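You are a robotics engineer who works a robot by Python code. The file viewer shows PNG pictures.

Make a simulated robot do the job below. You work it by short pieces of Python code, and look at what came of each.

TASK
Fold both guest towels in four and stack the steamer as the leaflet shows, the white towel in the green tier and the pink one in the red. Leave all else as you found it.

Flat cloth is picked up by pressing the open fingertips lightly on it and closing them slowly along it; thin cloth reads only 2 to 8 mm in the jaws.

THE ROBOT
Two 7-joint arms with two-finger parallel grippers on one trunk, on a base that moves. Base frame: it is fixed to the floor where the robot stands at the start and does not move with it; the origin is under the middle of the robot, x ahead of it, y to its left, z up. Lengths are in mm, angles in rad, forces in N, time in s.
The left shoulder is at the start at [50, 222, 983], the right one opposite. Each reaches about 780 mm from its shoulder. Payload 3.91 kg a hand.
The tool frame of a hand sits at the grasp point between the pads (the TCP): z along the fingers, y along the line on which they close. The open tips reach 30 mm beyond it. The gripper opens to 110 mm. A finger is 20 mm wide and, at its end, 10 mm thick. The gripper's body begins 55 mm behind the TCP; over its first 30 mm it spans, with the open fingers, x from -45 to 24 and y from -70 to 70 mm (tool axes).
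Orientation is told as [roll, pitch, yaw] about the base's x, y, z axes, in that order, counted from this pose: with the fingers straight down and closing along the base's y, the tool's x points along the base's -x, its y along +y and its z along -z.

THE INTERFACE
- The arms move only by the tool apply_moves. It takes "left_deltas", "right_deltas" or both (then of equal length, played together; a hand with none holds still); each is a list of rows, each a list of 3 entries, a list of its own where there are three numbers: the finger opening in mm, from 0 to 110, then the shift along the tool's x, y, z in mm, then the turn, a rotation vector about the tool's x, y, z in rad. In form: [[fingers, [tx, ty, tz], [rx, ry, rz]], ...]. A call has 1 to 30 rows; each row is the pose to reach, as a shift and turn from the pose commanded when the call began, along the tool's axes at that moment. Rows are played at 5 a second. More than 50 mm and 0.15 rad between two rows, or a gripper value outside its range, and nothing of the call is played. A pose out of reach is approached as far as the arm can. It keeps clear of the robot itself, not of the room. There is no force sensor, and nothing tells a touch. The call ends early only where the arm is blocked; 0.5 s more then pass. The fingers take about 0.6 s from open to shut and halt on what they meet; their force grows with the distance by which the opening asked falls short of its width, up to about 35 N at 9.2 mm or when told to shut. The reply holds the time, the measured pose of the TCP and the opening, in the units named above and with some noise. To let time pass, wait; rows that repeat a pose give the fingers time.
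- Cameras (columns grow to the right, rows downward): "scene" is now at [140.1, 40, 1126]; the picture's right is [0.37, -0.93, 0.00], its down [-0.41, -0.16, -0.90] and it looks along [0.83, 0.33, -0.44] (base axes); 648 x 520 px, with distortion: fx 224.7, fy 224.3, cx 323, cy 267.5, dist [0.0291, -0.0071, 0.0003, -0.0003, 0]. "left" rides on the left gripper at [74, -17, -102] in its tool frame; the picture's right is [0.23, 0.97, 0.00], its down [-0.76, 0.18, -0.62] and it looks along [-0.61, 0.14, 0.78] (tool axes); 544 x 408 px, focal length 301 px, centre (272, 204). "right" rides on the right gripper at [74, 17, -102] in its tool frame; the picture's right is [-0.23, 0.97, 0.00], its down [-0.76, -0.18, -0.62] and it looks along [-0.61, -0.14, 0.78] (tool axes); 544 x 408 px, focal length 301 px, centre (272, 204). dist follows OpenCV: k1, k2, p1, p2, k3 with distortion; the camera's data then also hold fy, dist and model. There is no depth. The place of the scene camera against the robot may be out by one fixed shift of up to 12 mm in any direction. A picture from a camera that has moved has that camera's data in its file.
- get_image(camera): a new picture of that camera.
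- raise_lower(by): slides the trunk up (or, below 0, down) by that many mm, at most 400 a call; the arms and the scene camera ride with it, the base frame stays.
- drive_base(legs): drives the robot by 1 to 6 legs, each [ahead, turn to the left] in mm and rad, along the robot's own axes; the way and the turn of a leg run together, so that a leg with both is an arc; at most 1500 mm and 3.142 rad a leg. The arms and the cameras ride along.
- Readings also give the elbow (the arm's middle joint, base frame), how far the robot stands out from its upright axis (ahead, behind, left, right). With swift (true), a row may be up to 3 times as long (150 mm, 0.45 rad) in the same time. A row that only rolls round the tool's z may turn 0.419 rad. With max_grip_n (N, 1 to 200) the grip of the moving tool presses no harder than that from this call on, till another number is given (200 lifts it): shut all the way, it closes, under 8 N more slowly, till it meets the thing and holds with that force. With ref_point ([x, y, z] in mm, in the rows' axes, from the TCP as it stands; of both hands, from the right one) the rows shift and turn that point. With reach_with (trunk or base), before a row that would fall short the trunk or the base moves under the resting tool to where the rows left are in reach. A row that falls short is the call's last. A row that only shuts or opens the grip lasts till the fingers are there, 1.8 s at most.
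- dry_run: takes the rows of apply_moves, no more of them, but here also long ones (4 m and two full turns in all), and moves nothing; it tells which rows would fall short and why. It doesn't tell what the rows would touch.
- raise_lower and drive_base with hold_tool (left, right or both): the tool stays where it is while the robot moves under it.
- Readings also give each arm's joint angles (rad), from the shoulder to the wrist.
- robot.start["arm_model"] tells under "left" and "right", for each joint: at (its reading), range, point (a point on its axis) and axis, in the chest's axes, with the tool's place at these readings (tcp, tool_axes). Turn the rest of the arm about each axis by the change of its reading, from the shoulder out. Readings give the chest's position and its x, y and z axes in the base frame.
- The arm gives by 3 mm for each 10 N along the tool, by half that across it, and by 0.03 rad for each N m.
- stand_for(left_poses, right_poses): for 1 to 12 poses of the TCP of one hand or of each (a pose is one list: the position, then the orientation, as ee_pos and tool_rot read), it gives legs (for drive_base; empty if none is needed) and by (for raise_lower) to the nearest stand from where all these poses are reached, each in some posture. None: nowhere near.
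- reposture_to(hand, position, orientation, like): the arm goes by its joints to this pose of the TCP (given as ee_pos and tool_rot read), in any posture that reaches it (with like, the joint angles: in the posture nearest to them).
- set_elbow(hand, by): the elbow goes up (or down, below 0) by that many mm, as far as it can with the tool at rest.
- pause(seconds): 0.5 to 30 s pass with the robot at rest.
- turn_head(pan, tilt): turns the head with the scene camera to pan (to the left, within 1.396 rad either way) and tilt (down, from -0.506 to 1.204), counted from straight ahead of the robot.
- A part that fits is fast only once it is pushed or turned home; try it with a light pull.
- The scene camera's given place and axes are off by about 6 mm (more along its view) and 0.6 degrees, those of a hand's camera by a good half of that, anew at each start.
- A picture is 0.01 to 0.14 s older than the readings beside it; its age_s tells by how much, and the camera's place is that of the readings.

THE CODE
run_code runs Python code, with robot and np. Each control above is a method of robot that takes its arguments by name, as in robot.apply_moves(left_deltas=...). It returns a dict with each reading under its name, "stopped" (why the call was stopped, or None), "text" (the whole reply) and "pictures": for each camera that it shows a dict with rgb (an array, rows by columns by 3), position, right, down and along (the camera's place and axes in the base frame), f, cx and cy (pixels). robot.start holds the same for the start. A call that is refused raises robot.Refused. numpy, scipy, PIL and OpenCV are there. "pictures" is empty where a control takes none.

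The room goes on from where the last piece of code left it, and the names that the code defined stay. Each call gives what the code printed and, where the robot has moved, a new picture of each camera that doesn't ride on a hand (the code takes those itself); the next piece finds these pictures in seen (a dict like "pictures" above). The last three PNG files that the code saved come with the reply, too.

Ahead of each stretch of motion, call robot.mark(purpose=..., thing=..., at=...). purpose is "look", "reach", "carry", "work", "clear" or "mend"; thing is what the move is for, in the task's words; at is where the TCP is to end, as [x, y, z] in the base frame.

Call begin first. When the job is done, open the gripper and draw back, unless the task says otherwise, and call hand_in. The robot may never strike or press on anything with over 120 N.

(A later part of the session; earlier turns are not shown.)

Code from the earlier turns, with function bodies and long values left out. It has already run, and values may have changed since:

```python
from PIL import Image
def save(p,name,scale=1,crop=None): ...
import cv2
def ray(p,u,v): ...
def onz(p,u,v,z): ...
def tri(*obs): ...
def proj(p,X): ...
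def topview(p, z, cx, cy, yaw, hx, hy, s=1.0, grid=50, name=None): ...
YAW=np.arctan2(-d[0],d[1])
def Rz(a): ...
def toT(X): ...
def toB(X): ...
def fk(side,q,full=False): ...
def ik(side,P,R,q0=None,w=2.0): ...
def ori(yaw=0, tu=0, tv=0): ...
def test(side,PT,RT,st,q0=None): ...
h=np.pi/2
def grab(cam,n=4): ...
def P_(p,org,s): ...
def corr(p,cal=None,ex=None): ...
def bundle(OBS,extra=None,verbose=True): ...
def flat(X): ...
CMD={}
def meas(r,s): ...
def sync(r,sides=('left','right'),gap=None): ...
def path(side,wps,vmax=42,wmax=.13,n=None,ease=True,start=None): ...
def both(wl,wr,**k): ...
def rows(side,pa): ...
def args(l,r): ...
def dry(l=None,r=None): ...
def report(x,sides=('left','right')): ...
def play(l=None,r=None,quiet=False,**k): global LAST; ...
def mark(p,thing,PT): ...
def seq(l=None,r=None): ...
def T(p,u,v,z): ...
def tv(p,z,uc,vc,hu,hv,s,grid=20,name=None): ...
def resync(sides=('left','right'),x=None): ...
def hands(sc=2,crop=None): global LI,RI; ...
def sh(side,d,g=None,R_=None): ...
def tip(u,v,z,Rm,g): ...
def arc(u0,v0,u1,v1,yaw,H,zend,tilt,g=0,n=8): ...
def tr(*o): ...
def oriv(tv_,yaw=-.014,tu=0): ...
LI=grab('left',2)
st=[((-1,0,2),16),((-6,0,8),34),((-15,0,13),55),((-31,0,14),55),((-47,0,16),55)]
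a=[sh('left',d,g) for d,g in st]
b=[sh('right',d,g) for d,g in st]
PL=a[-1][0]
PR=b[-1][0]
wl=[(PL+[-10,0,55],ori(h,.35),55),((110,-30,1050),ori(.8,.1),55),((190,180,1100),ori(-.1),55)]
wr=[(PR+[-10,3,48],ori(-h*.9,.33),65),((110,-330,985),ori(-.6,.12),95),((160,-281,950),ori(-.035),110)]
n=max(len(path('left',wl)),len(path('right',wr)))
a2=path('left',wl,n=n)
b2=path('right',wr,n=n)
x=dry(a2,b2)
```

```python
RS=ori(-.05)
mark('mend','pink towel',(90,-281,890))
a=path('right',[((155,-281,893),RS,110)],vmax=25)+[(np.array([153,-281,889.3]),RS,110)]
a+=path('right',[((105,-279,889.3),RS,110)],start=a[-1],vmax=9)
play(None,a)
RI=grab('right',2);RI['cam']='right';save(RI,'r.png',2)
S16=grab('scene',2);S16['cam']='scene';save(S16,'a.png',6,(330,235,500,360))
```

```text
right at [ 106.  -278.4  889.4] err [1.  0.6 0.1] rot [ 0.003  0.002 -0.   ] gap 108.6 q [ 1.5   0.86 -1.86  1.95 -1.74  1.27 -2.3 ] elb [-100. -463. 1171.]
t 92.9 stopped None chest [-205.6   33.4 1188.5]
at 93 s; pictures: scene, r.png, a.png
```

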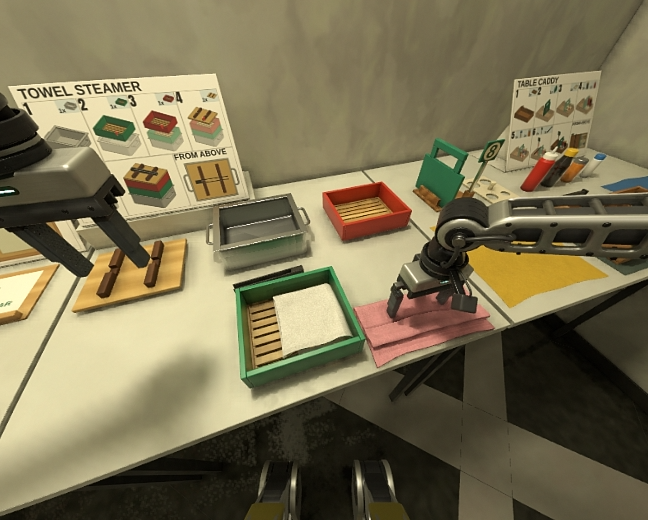

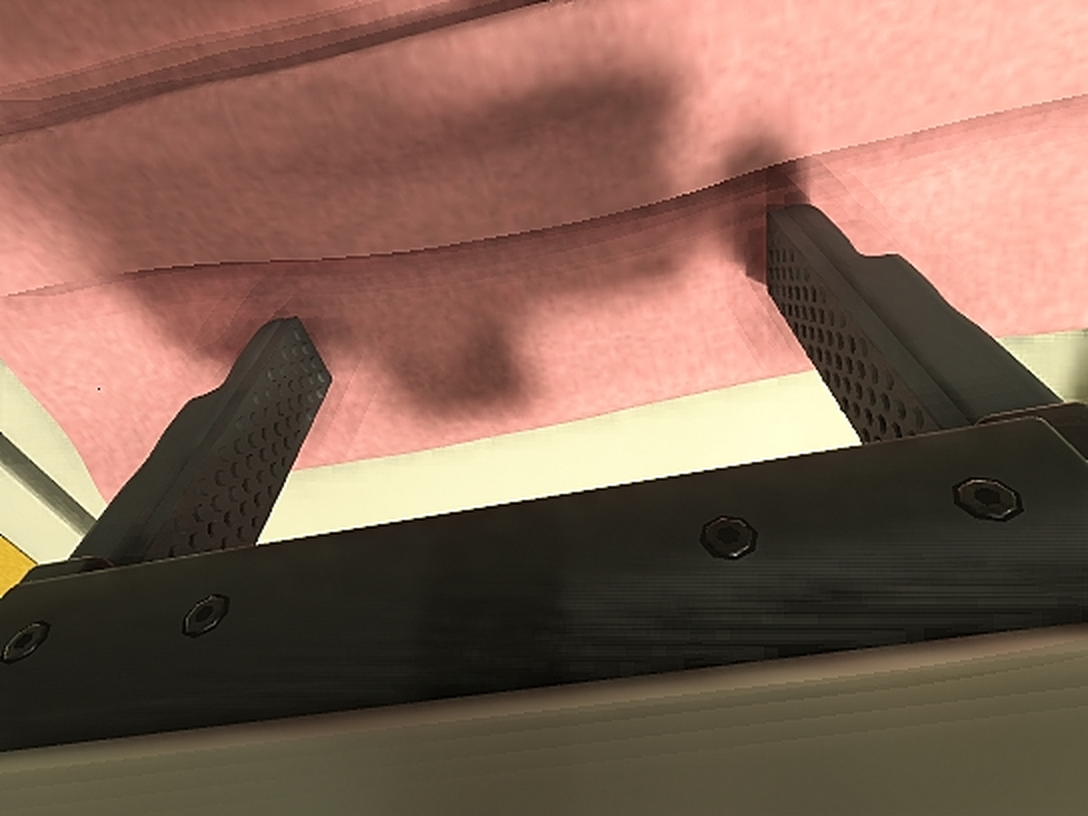

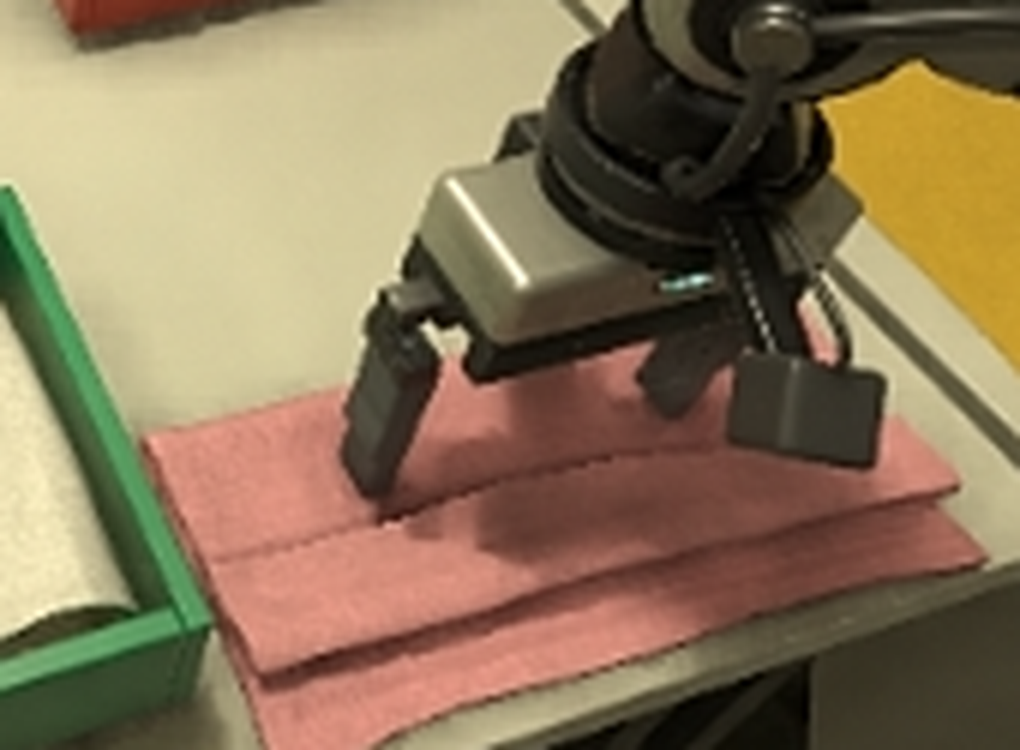

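```python
mark('mend','pink towel',(140,-281,915))
a=path('right',[((153,-281,889.3),RS,110)],vmax=13)
a+=path('right',[((153,-281,915),ori(-.15),100),((146,-280,935),ori(-.8),55),((141,-279,922),ori(-h-.04),18)],start=a[-1],vmax=20,wmax=.14)
x=dry(None,a)
if x['text'].startswith('every'):
    play(None,a)
    RI=grab('right',2);RI['cam']='right';save(RI,'r.png',2)
    S16=grab('scene',2);S16['cam']='scene';tv(S16,862,140,-280,110,170,3,name='l.png');tv(RI,862,140,-280,110,170,3,name='a.png')
```

```text
every row is in reach
right at [ 142.5 -278.6  920.6] err [ 1.5  0.4 -1.4] rot [ 0.003  0.002 -0.003] gap 18.0 q [ 1.55  0.79 -1.79  1.83 -1.65  1.34 -0.8 ] elb [ -83. -451. 1180.]
t 96.9 stopped None chest [-204.9   34.2 1187.1]
at 97 s; pictures: scene, r.png, l.png, a.png
```

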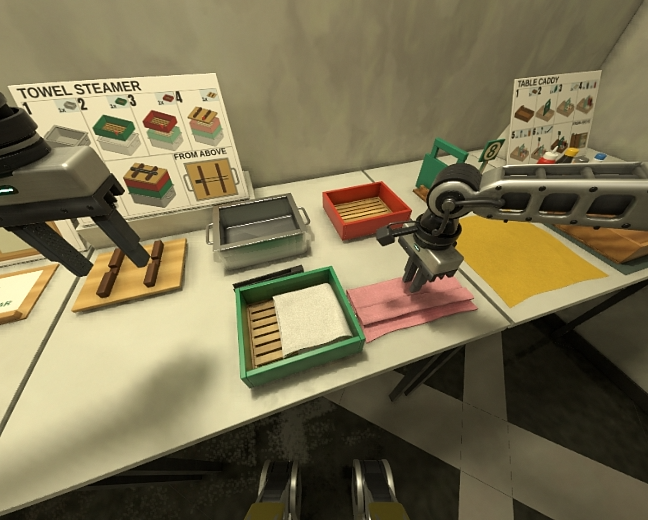

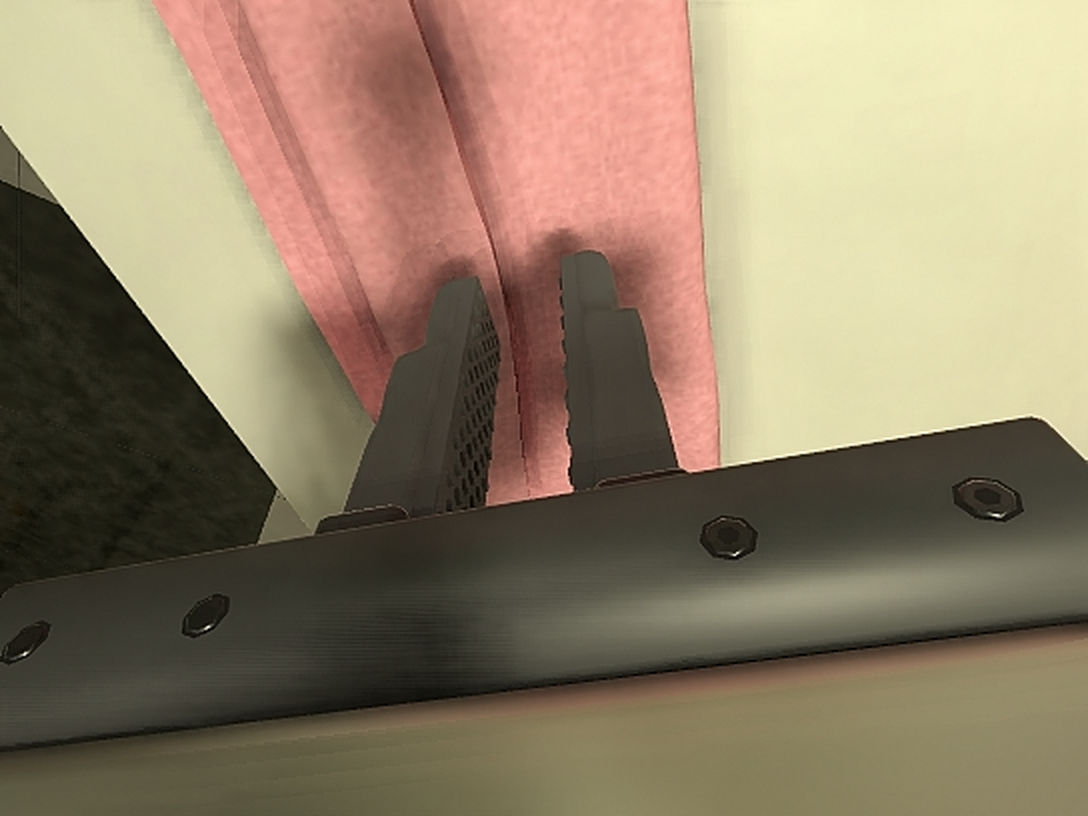

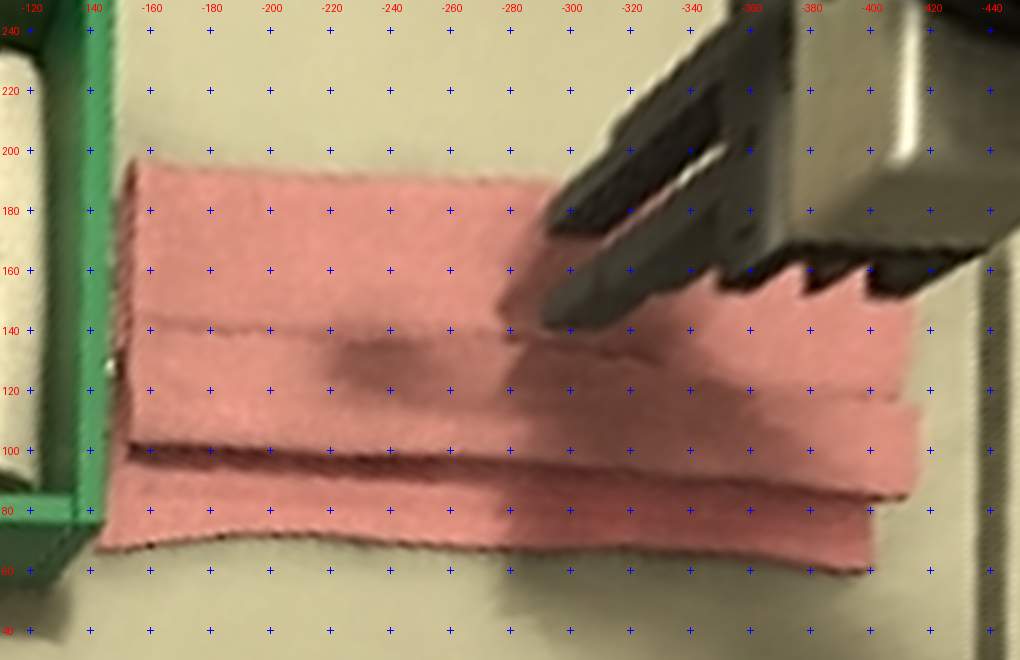

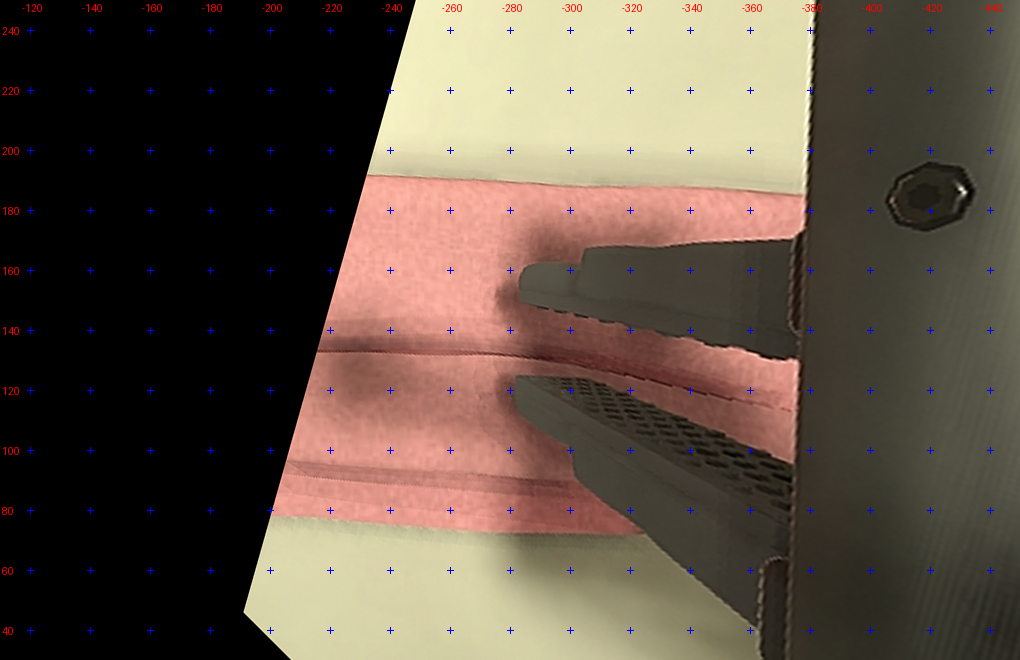

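```python
def spread(g,uf=148.,zf=856.,dz=3.2,v=-279.5):
    t=-np.arcsin(dz/(g+8))
    Rm=Rz(-.04)@ori(-h,t)
    ydir=Rm[:,1]*np.sign(Rm[0,1])
    far=np.array([uf+4,v,zf])
    return (far-ydir*(g/2+4)-30*Rm[:,2],Rm,g)
p0=spread(18)
a=path('right',[(p0[0]+[0,0,6],p0[1],18)],vmax=20,ease=False)+[p0]
a+=[spread(g) for g in (23,30,38,46,54,62,70,78,86,94,100)]
x=dry(None,a)
if x['text'].startswith('every'):
    mark('mend','pink towel',a[-1][0])
    play(None,a)
    RI=grab('right',2);RI['cam']='right';save(RI,'r.png',2)
    S16=grab('scene',2);S16['cam']='scene';save(S16,'a.png',6,(330,235,500,360))
```

```text
every row is in reach
right at [ 100.4 -277.4  888.6] err [ 1.5 -0.1  1. ] rot [-0.002 -0.002  0.   ] gap 99.9 q [ 1.5   0.86 -1.87  1.95 -1.72  1.29 -0.74] elb [-101. -460. 1168.]
t 100.0 stopped None chest [-204.8   34.3 1186.8]
at 100 s; pictures: scene, r.png, a.png
```

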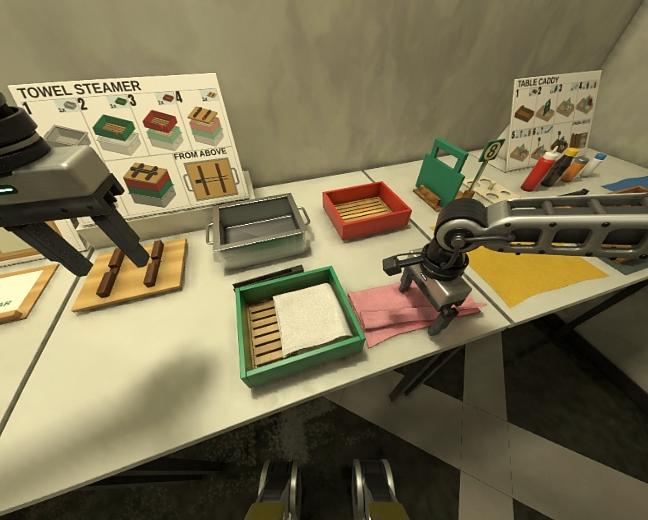

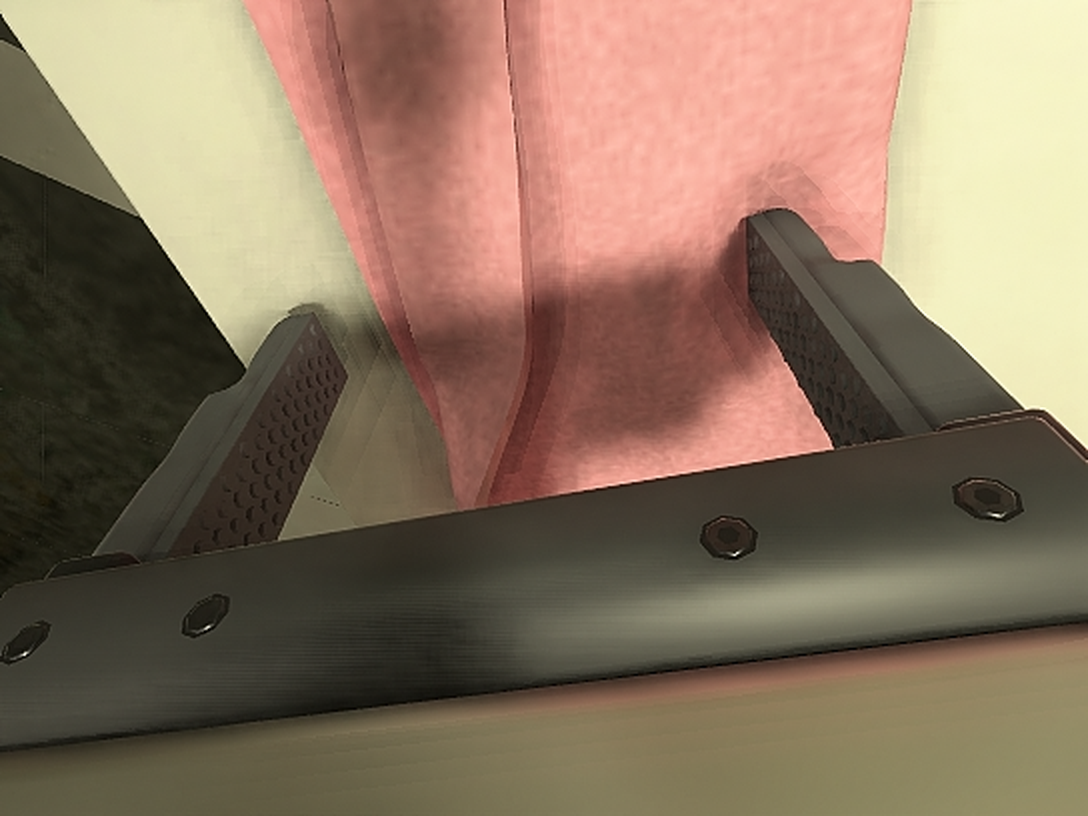

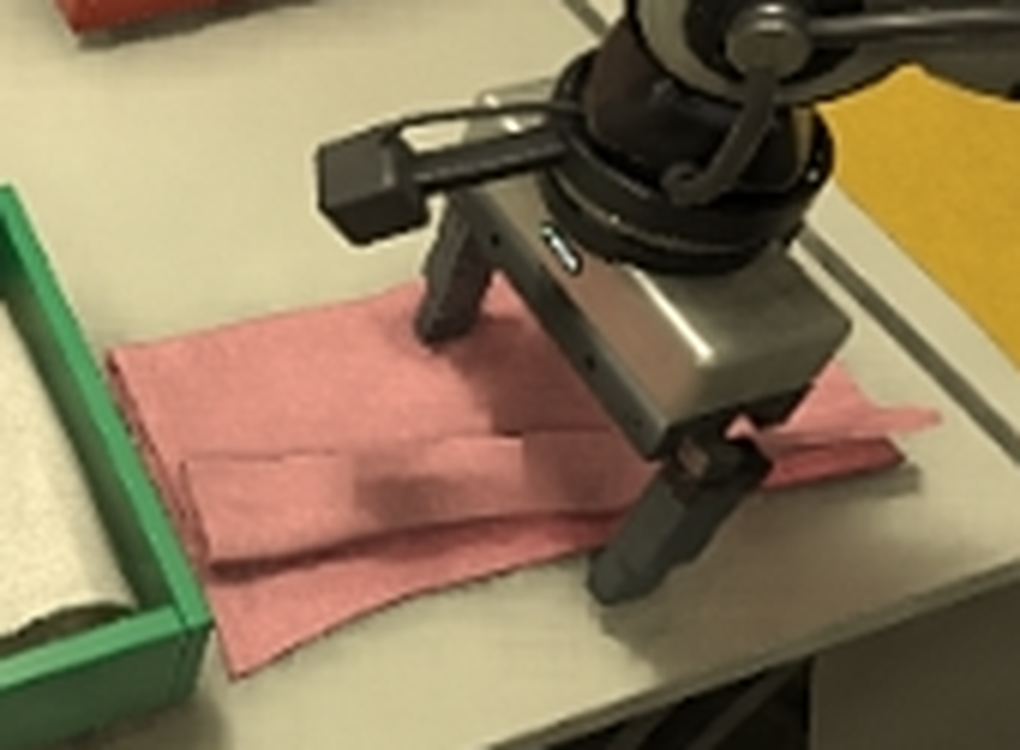

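```python
tv(S16,862,140,-280,110,170,3,name='l.png');tv(RI,862,140,-280,110,170,3,name='a.png')
s16=P_(S16,(330,235),6)
print(tr(s16(445,437),(RI,505/2,3/2)))
```

```text
(array([ 105.9, -226.1,  891.2]), array([14.1, 14.1]))
at 100 s; pictures: l.png, a.png
```

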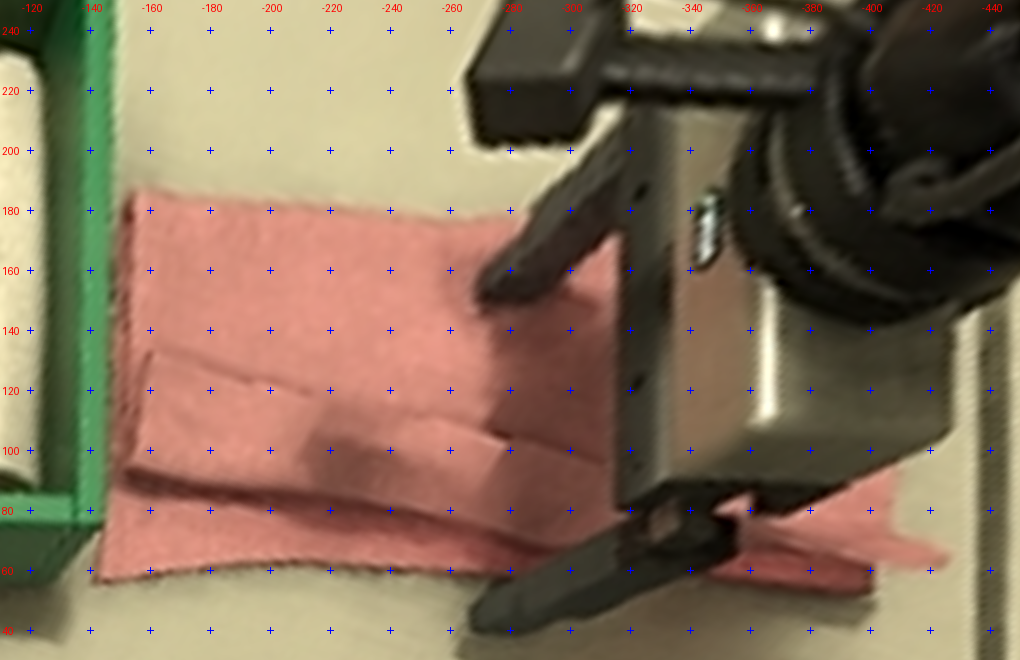

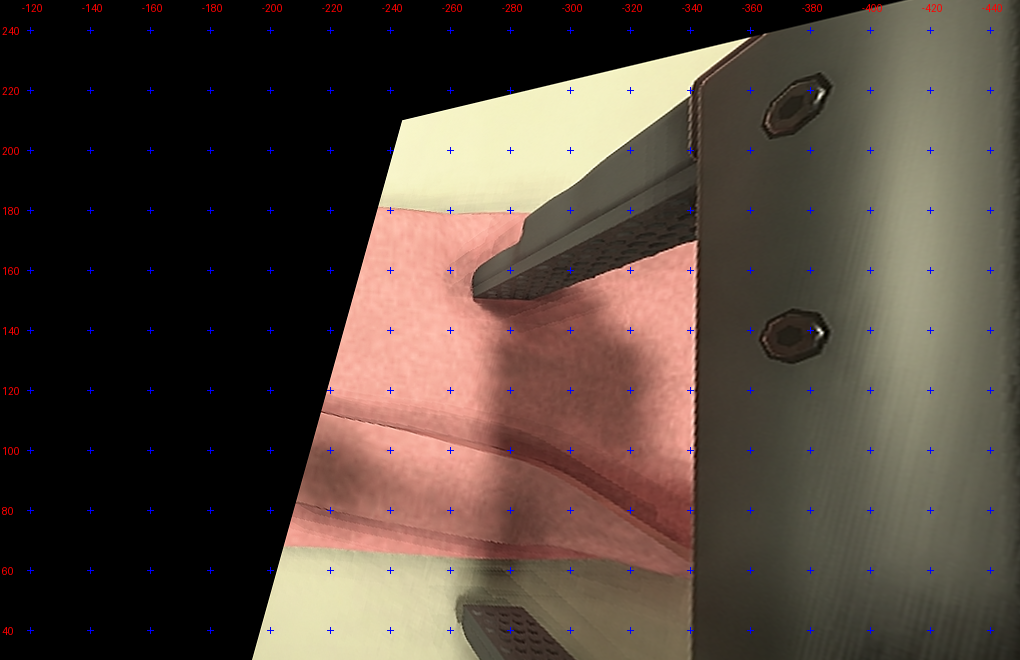

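```python
def spread2(g): return spread(g,uf=146.,zf=856.,dz=0.9,v=-197)
p0=spread2(10)
P0=CMD['right'][0]
a=path('right',[(P0+[2,2,28],CMD['right'][1],96),(p0[0]+[-8,-12,34],p0[1],30),(p0[0]+[0,0,8],p0[1],10)],vmax=25)+[p0]
a+=[spread2(g) for g in (16,24,32,40,48,56,64,72,80,88)]
x=dry(None,a)
if x['text'].startswith('every'):
    mark('mend','pink towel',a[-1][0])
    play(None,a)
    RI=grab('right',2);RI['cam']='right';save(RI,'r.png',2)
    S16=grab('scene',2);S16['cam']='scene';save(S16,'a.png',6,(330,235,500,360))
```

```text
every row is in reach
right at [ 102.5 -195.9  887.4] err [ 0.1 -0.8  1. ] rot [ 0.001 -0.003 -0.003] gap 87.7 q [ 1.47  0.65 -1.86  1.99 -1.78  1.3  -0.47] elb [ -46. -426. 1160.]
t 103.9 stopped None chest [-204.1   34.5 1188.8]
at 104 s; pictures: scene, r.png, a.png
```

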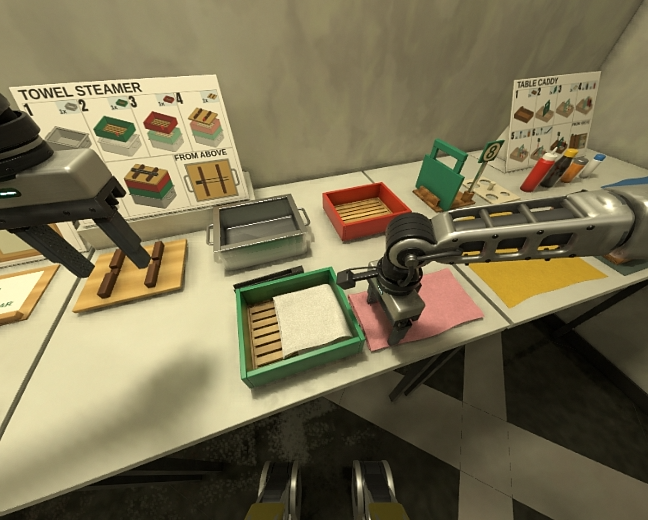

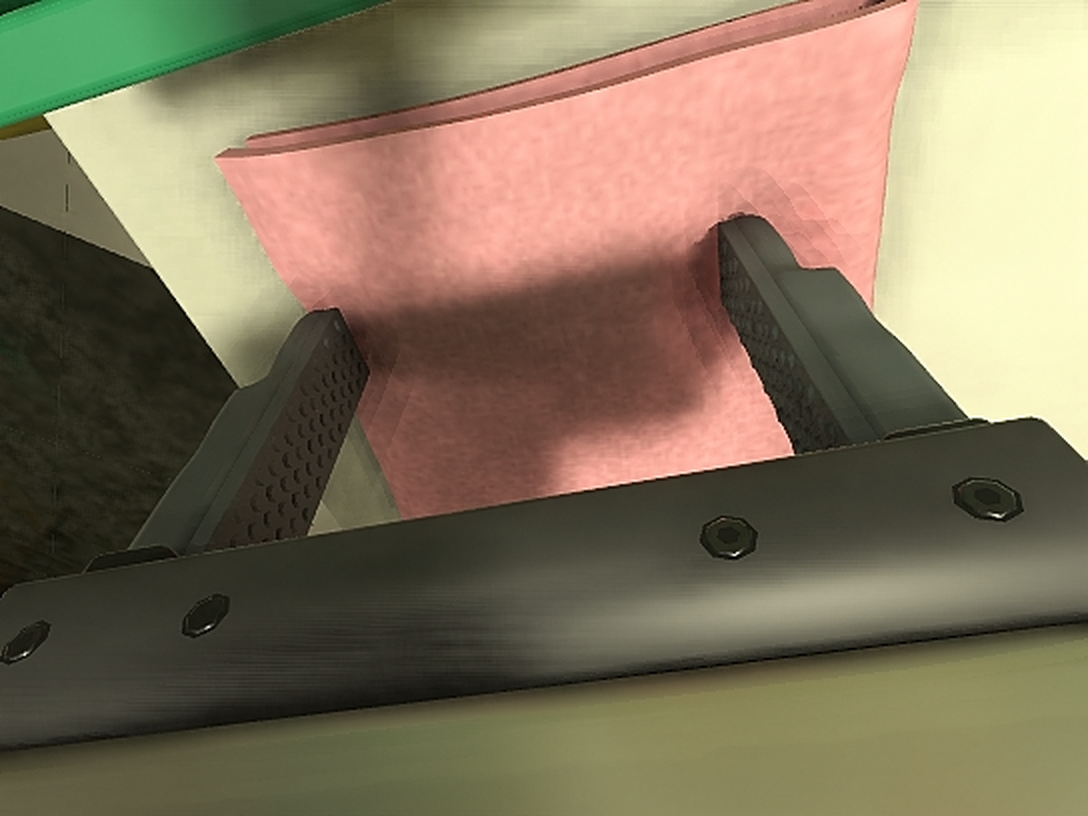

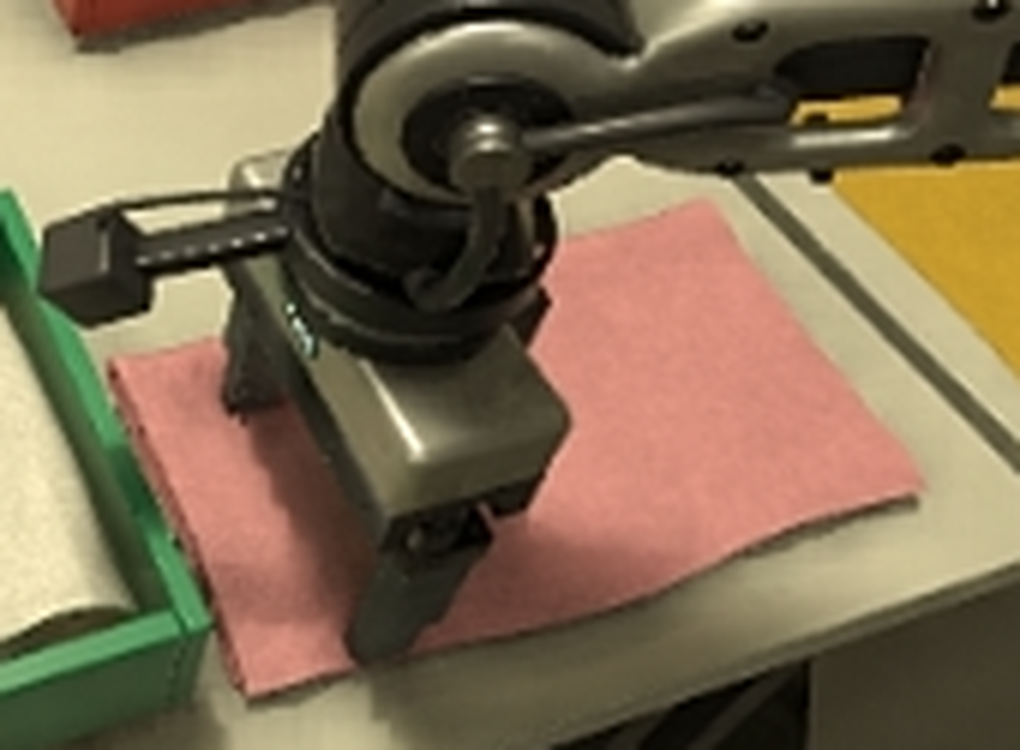

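```python
P0=CMD['right'][0]
a=path('right',[(P0+[1,-1,22],CMD['right'][1],86),((115,-235,945),ori(-.9),68),((128,-272,950),ori(-.04),55)],vmax=25,wmax=.14)
x=dry(None,a)
if x['text'].startswith('every'):
    mark('reach','pink towel',(127,-272,886))
    play(None,a)
    RI=grab('right',2);RI['cam']='right';save(RI,'r.png',2)
    S17=grab('scene',2);S17['cam']='scene';tv(S17,859,120,-280,110,170,3,name='l.png');tv(RI,859,120,-280,110,170,3,name='a.png')
```

```text
every row is in reach
right at [ 128.4 -272.9  950.1] err [ 0.4 -0.9  0.1] rot [0.005 0.003 0.003] gap 55.5 q [ 1.62  0.82 -1.8   1.91 -1.59  1.38 -2.34] elb [ -87. -456. 1194.]
t 107.2 stopped None chest [-205.8   33.4 1186.9]
at 107 s; pictures: scene, r.png, l.png, a.png
```

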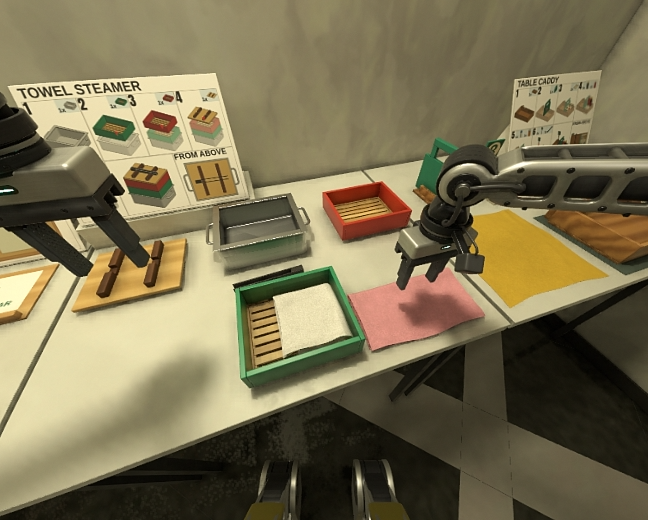

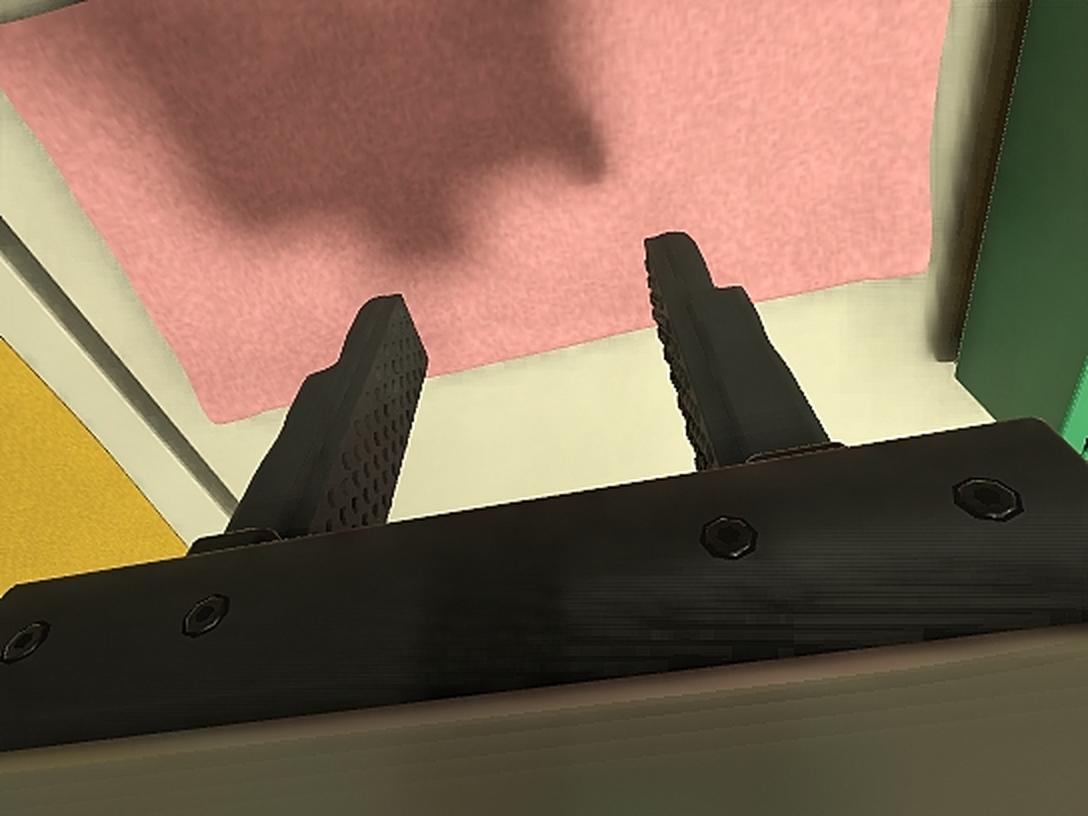

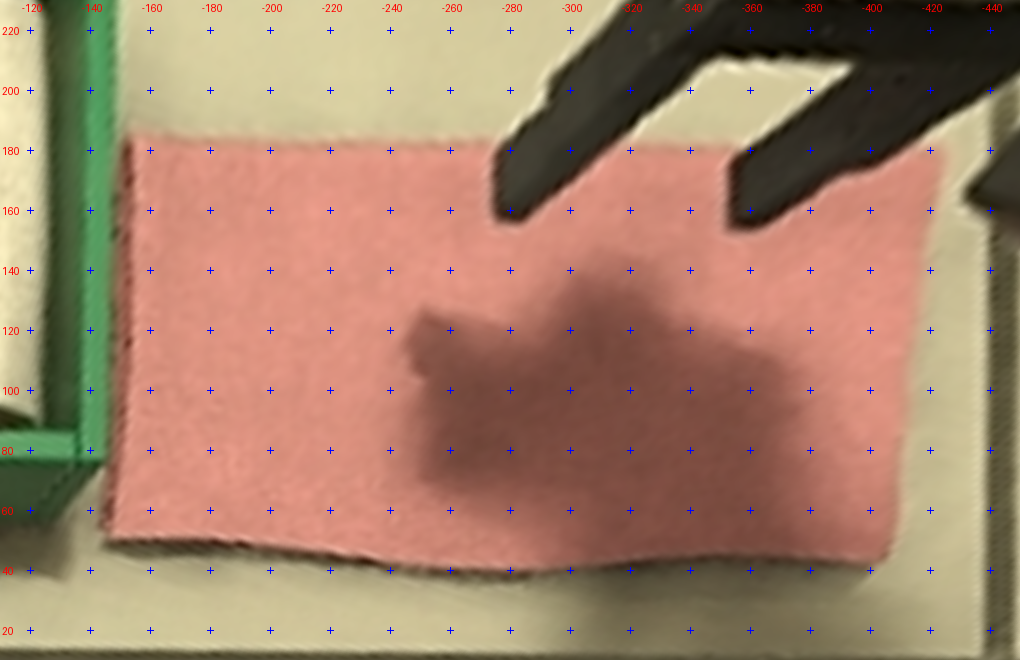

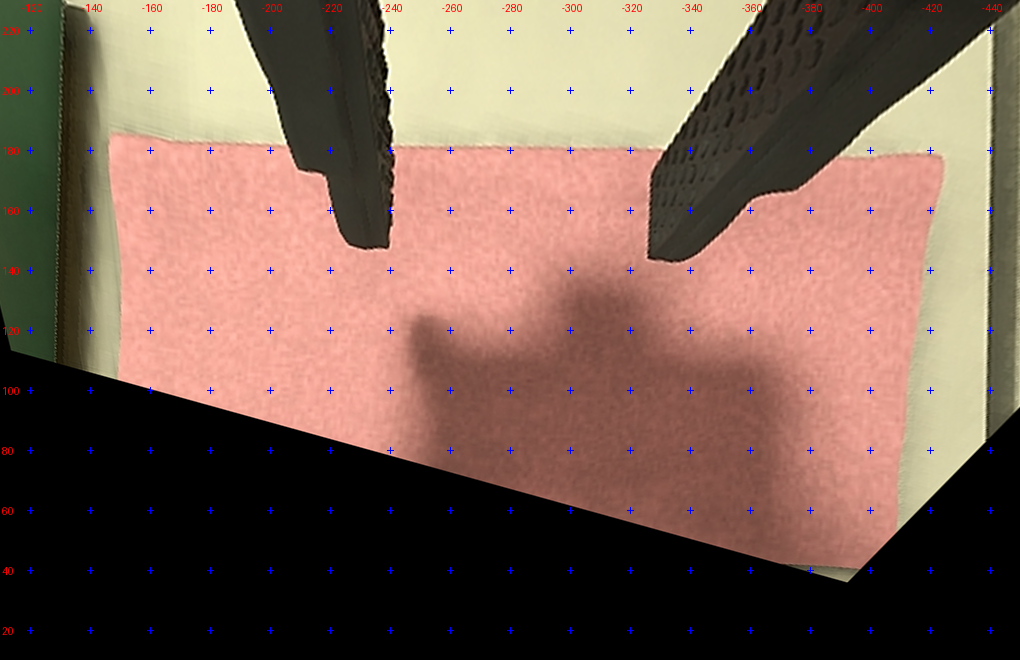

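```python
RW=ori(-.05)
mark('reach','pink towel',(119,-271,886))
a=path('right',[((119,-271,892),RW,55)],vmax=25)+[(np.array([119,-271,885.8]),RW,55)]
play(None,a)
mark('work','pink towel',(119,-271,886))
play(None,[sh('right',(0,0,0.05*i),g) for i,g in enumerate([48,41,34,27,20,13,6,0])]+[sh('right',(0,0,.4),0)])
RI=grab('right',2);RI['cam']='right';save(RI,'r.png',2)
S17=grab('scene',2);S17['cam']='scene';save(S17,'a.png',6,(330,235,500,360))
```

```text
right at [ 121.9 -271.6  887.5] err [ 2.9 -0.6  1.7] rot [0.002 0.003 0.001] gap 54.6 q [ 1.52  0.8  -1.88  1.89 -1.71  1.25 -2.3 ] elb [ -86. -453. 1168.]
t 108.8 stopped None chest [-205.6   35.2 1185.3]
right at [ 120.8 -270.7  888.7] err [1.8 0.3 2.5] rot [-0.001 -0.001 -0.003] gap 9.0 q [ 1.52  0.8  -1.88  1.9  -1.72  1.26 -2.29] elb [ -84. -455. 1168.]
t 111.4 stopped None chest [-205.8   35.1 1185.3]
at 111 s; pictures: scene, r.png, a.png
```

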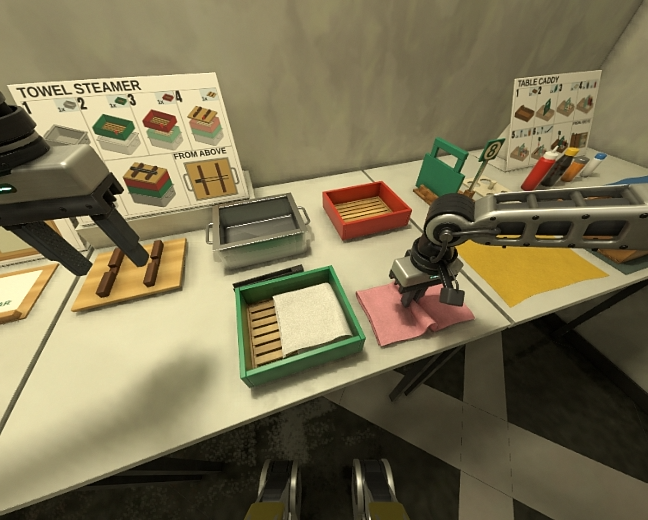

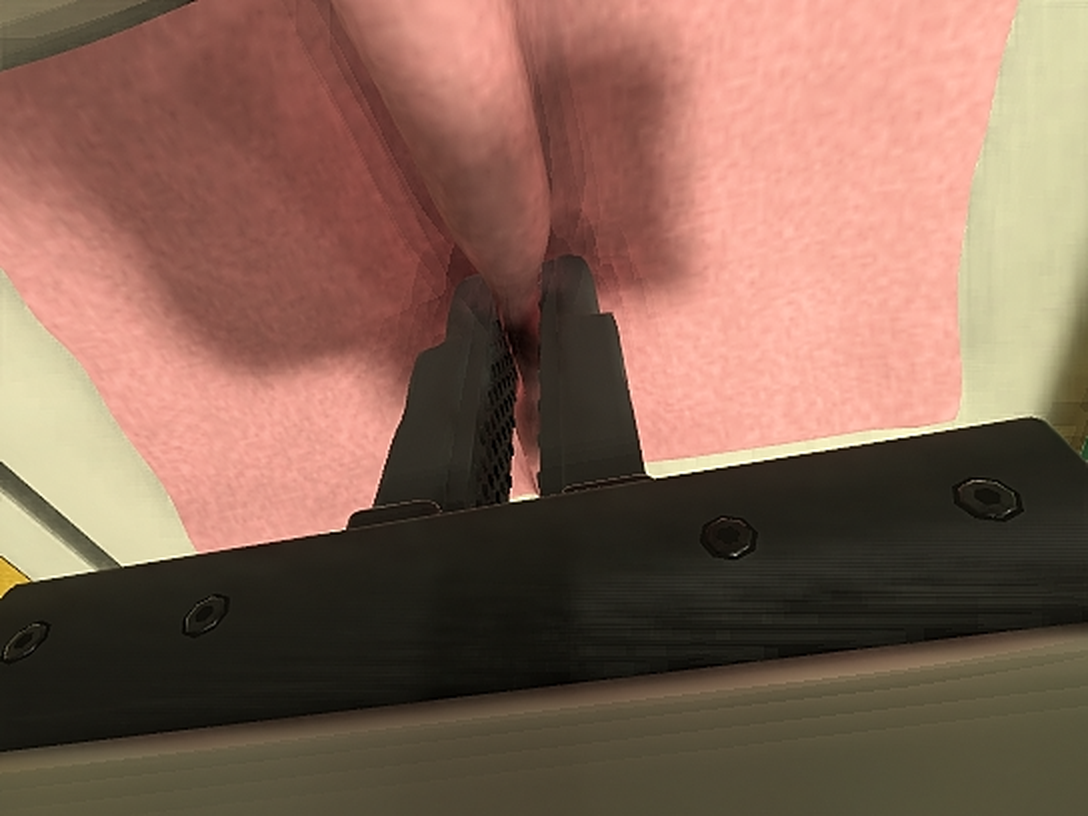

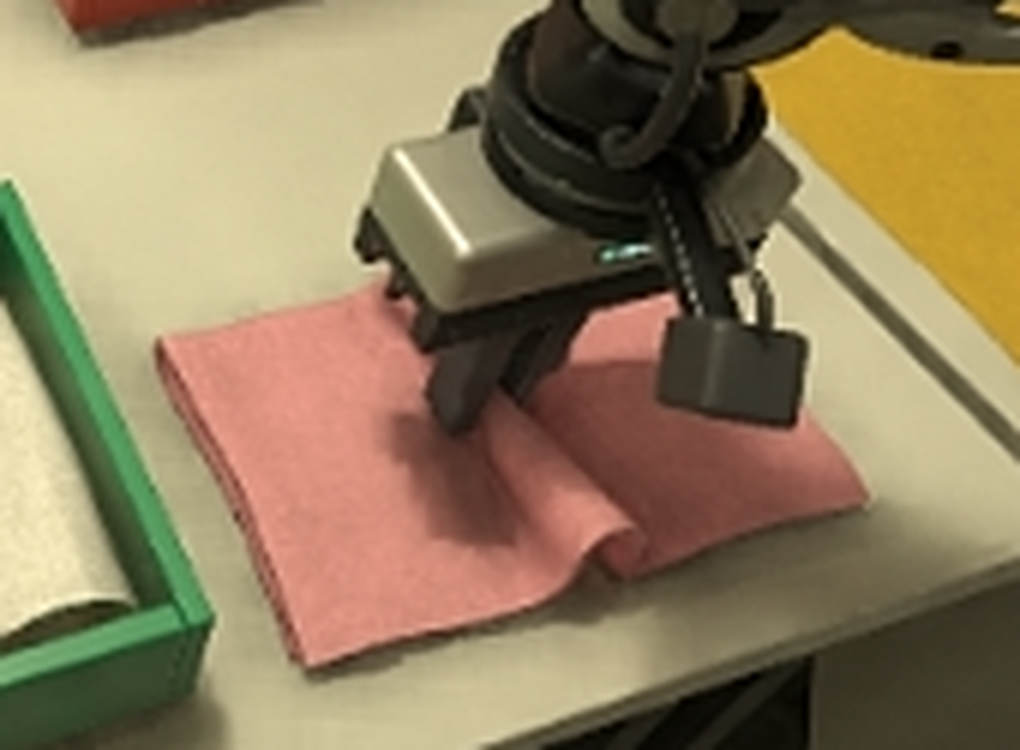

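```python
RR_=ori(-.006)
a=path('right',[((120,-271,960),RW,0),((135,-265,1040),RW,0),((210,-230,1085),RR_,0),((300,-185,1088),RR_,0)],vmax=28)
print(len(a));x=dry(None,a)
if x['text'].startswith('every'):
    mark('carry','pink towel',(456,-360,905))
    play(None,a)
    r=robot.drive_base(legs=[[0,0.92]],hold_tool='right');LAST=r
    print(r['stopped'],toT([*r['robot x, y, heading'][:2],0]),r['robot x, y, heading'][2]-YAW,r['stands out'])
    report(r,['right'])
    P,Rm=meas(r,'right');CMD['right']=(P,Rm,0.)
    P,Rm=meas(r,'left');CMD['left']=(P,Rm,55.);print(P)
    hands()
```

```text
14
every row is in reach
right at [ 300.1 -185.1 1088.2] err [ 0.1 -0.1  0.2] rot [0.002 0.006 0.001] gap 8.4 q [ 1.79  0.14 -1.66  0.96 -1.36  1.65 -2.64] elb [  39. -306. 1252.]
t 114.7 stopped None chest [-205.    34.1 1188.7]
None [-208.458   32.9      0.   ] 0.5945347751324146 [377.0, 293.0, 557.0, 574.0]
right at [ 300.9 -183.7 1088.2] err [0.9 1.3 0.2] rot [-0.001  0.     0.006] gap 8.4 q [ 1.93  1.7  -1.57  1.96 -1.47  1.92 -2.26] elb [ 114. -378. 1180.]
t 123.0 stopped None chest [-206.4   35.7 1186. ]
[ -81.505  438.704 1100.2  ]
at 125 s; pictures: scene, l.png, r.png
```

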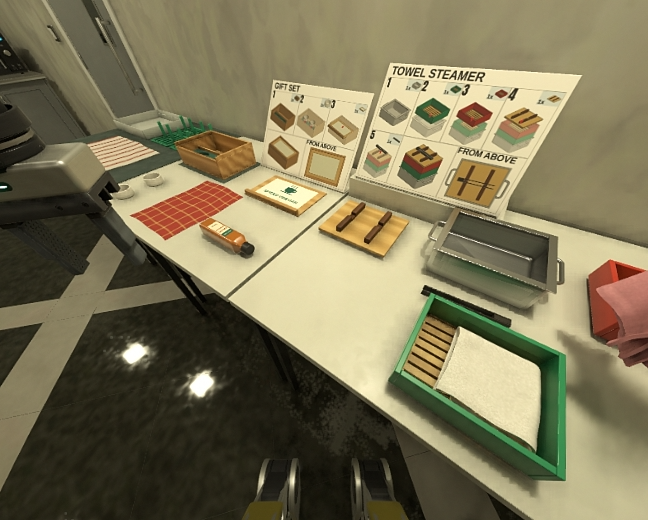

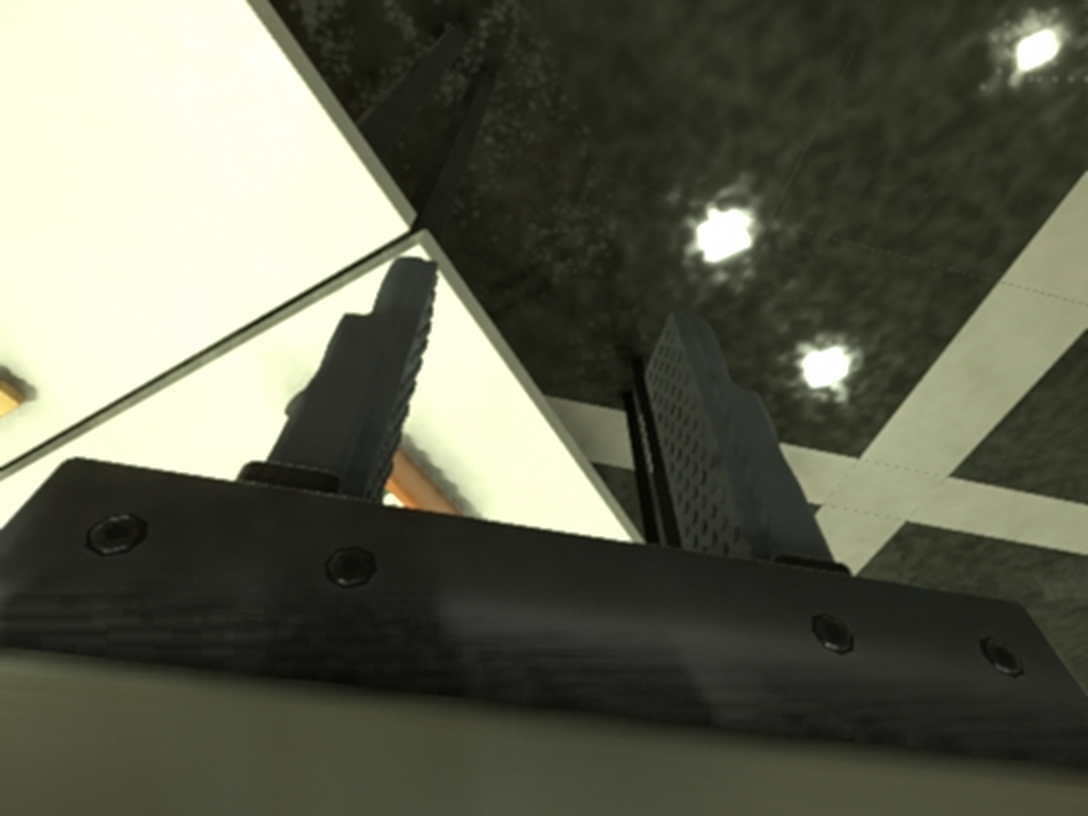

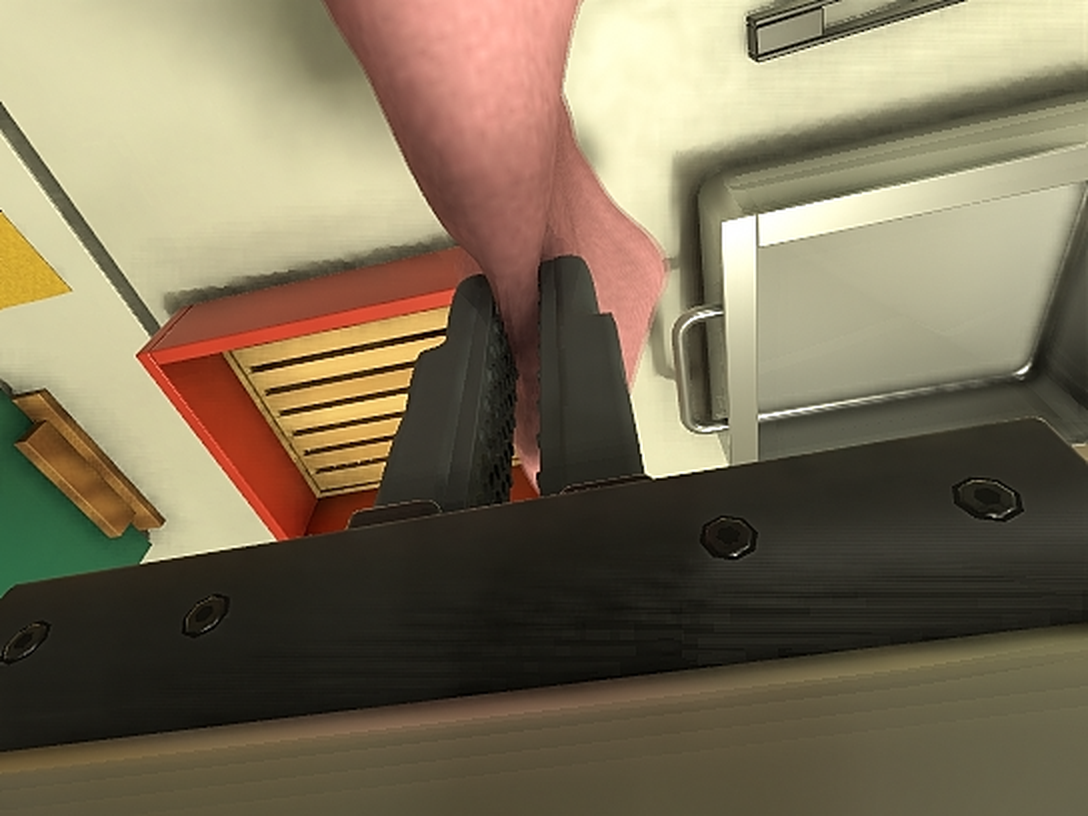

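```python
S18=grab('scene',5);S18['cam']='scene';R18=RI
# rectified leaflet
src=np.float32([[389,63],[583,75],[503,214],[356,174]]);dst=np.float32([[0,0],[1300,0],[1300,900],[0,900]])
Hm=cv2.getPerspectiveTransform(src,dst)
Image.fromarray(cv2.warpPerspective(S18['rgb'].astype(np.uint8),Hm,(1300,900),flags=cv2.INTER_LANCZOS4)).save('a.png')
mark('look','red tier',CMD['right'][0])
r=robot.turn_head(pan=-0.7,tilt=0.8)
S19=grab('scene',3);S19['cam']='scene'
def orv(tv_,tu=0): return oriv(tv_,-.006,tu)
U=456
wr=[tip(400,-170,1062,orv(0),0),tip(U,-165,1045,orv(0),0),tip(U,-165,1000,orv(0),0),tip(U,-195,978,orv(.05),0),tip(U,-240,962,orv(.12),0),tip(U,-290,936,orv(.2),0),tip(U,-335,906,orv(.22),0),tip(U,-360,880,orv(.15),0)]
a=path('right',wr[:2],vmax=28)+path('right',wr[2:],start=wr[1],vmax=18)
print(len(a));x=dry(None,a)
```

```text
24
right hand would fall short: row 18, 19, 20, 21, 22, 23, 24 (row 18: joint 7 at its end (1 is at the shoulder); short by 7.0 mm and 0.017 rad; another posture of the arm reaches the last pose; with reach_with the robot looks for a place from which the rows are in reach)
at 127 s; pictures: scene, a.png
```

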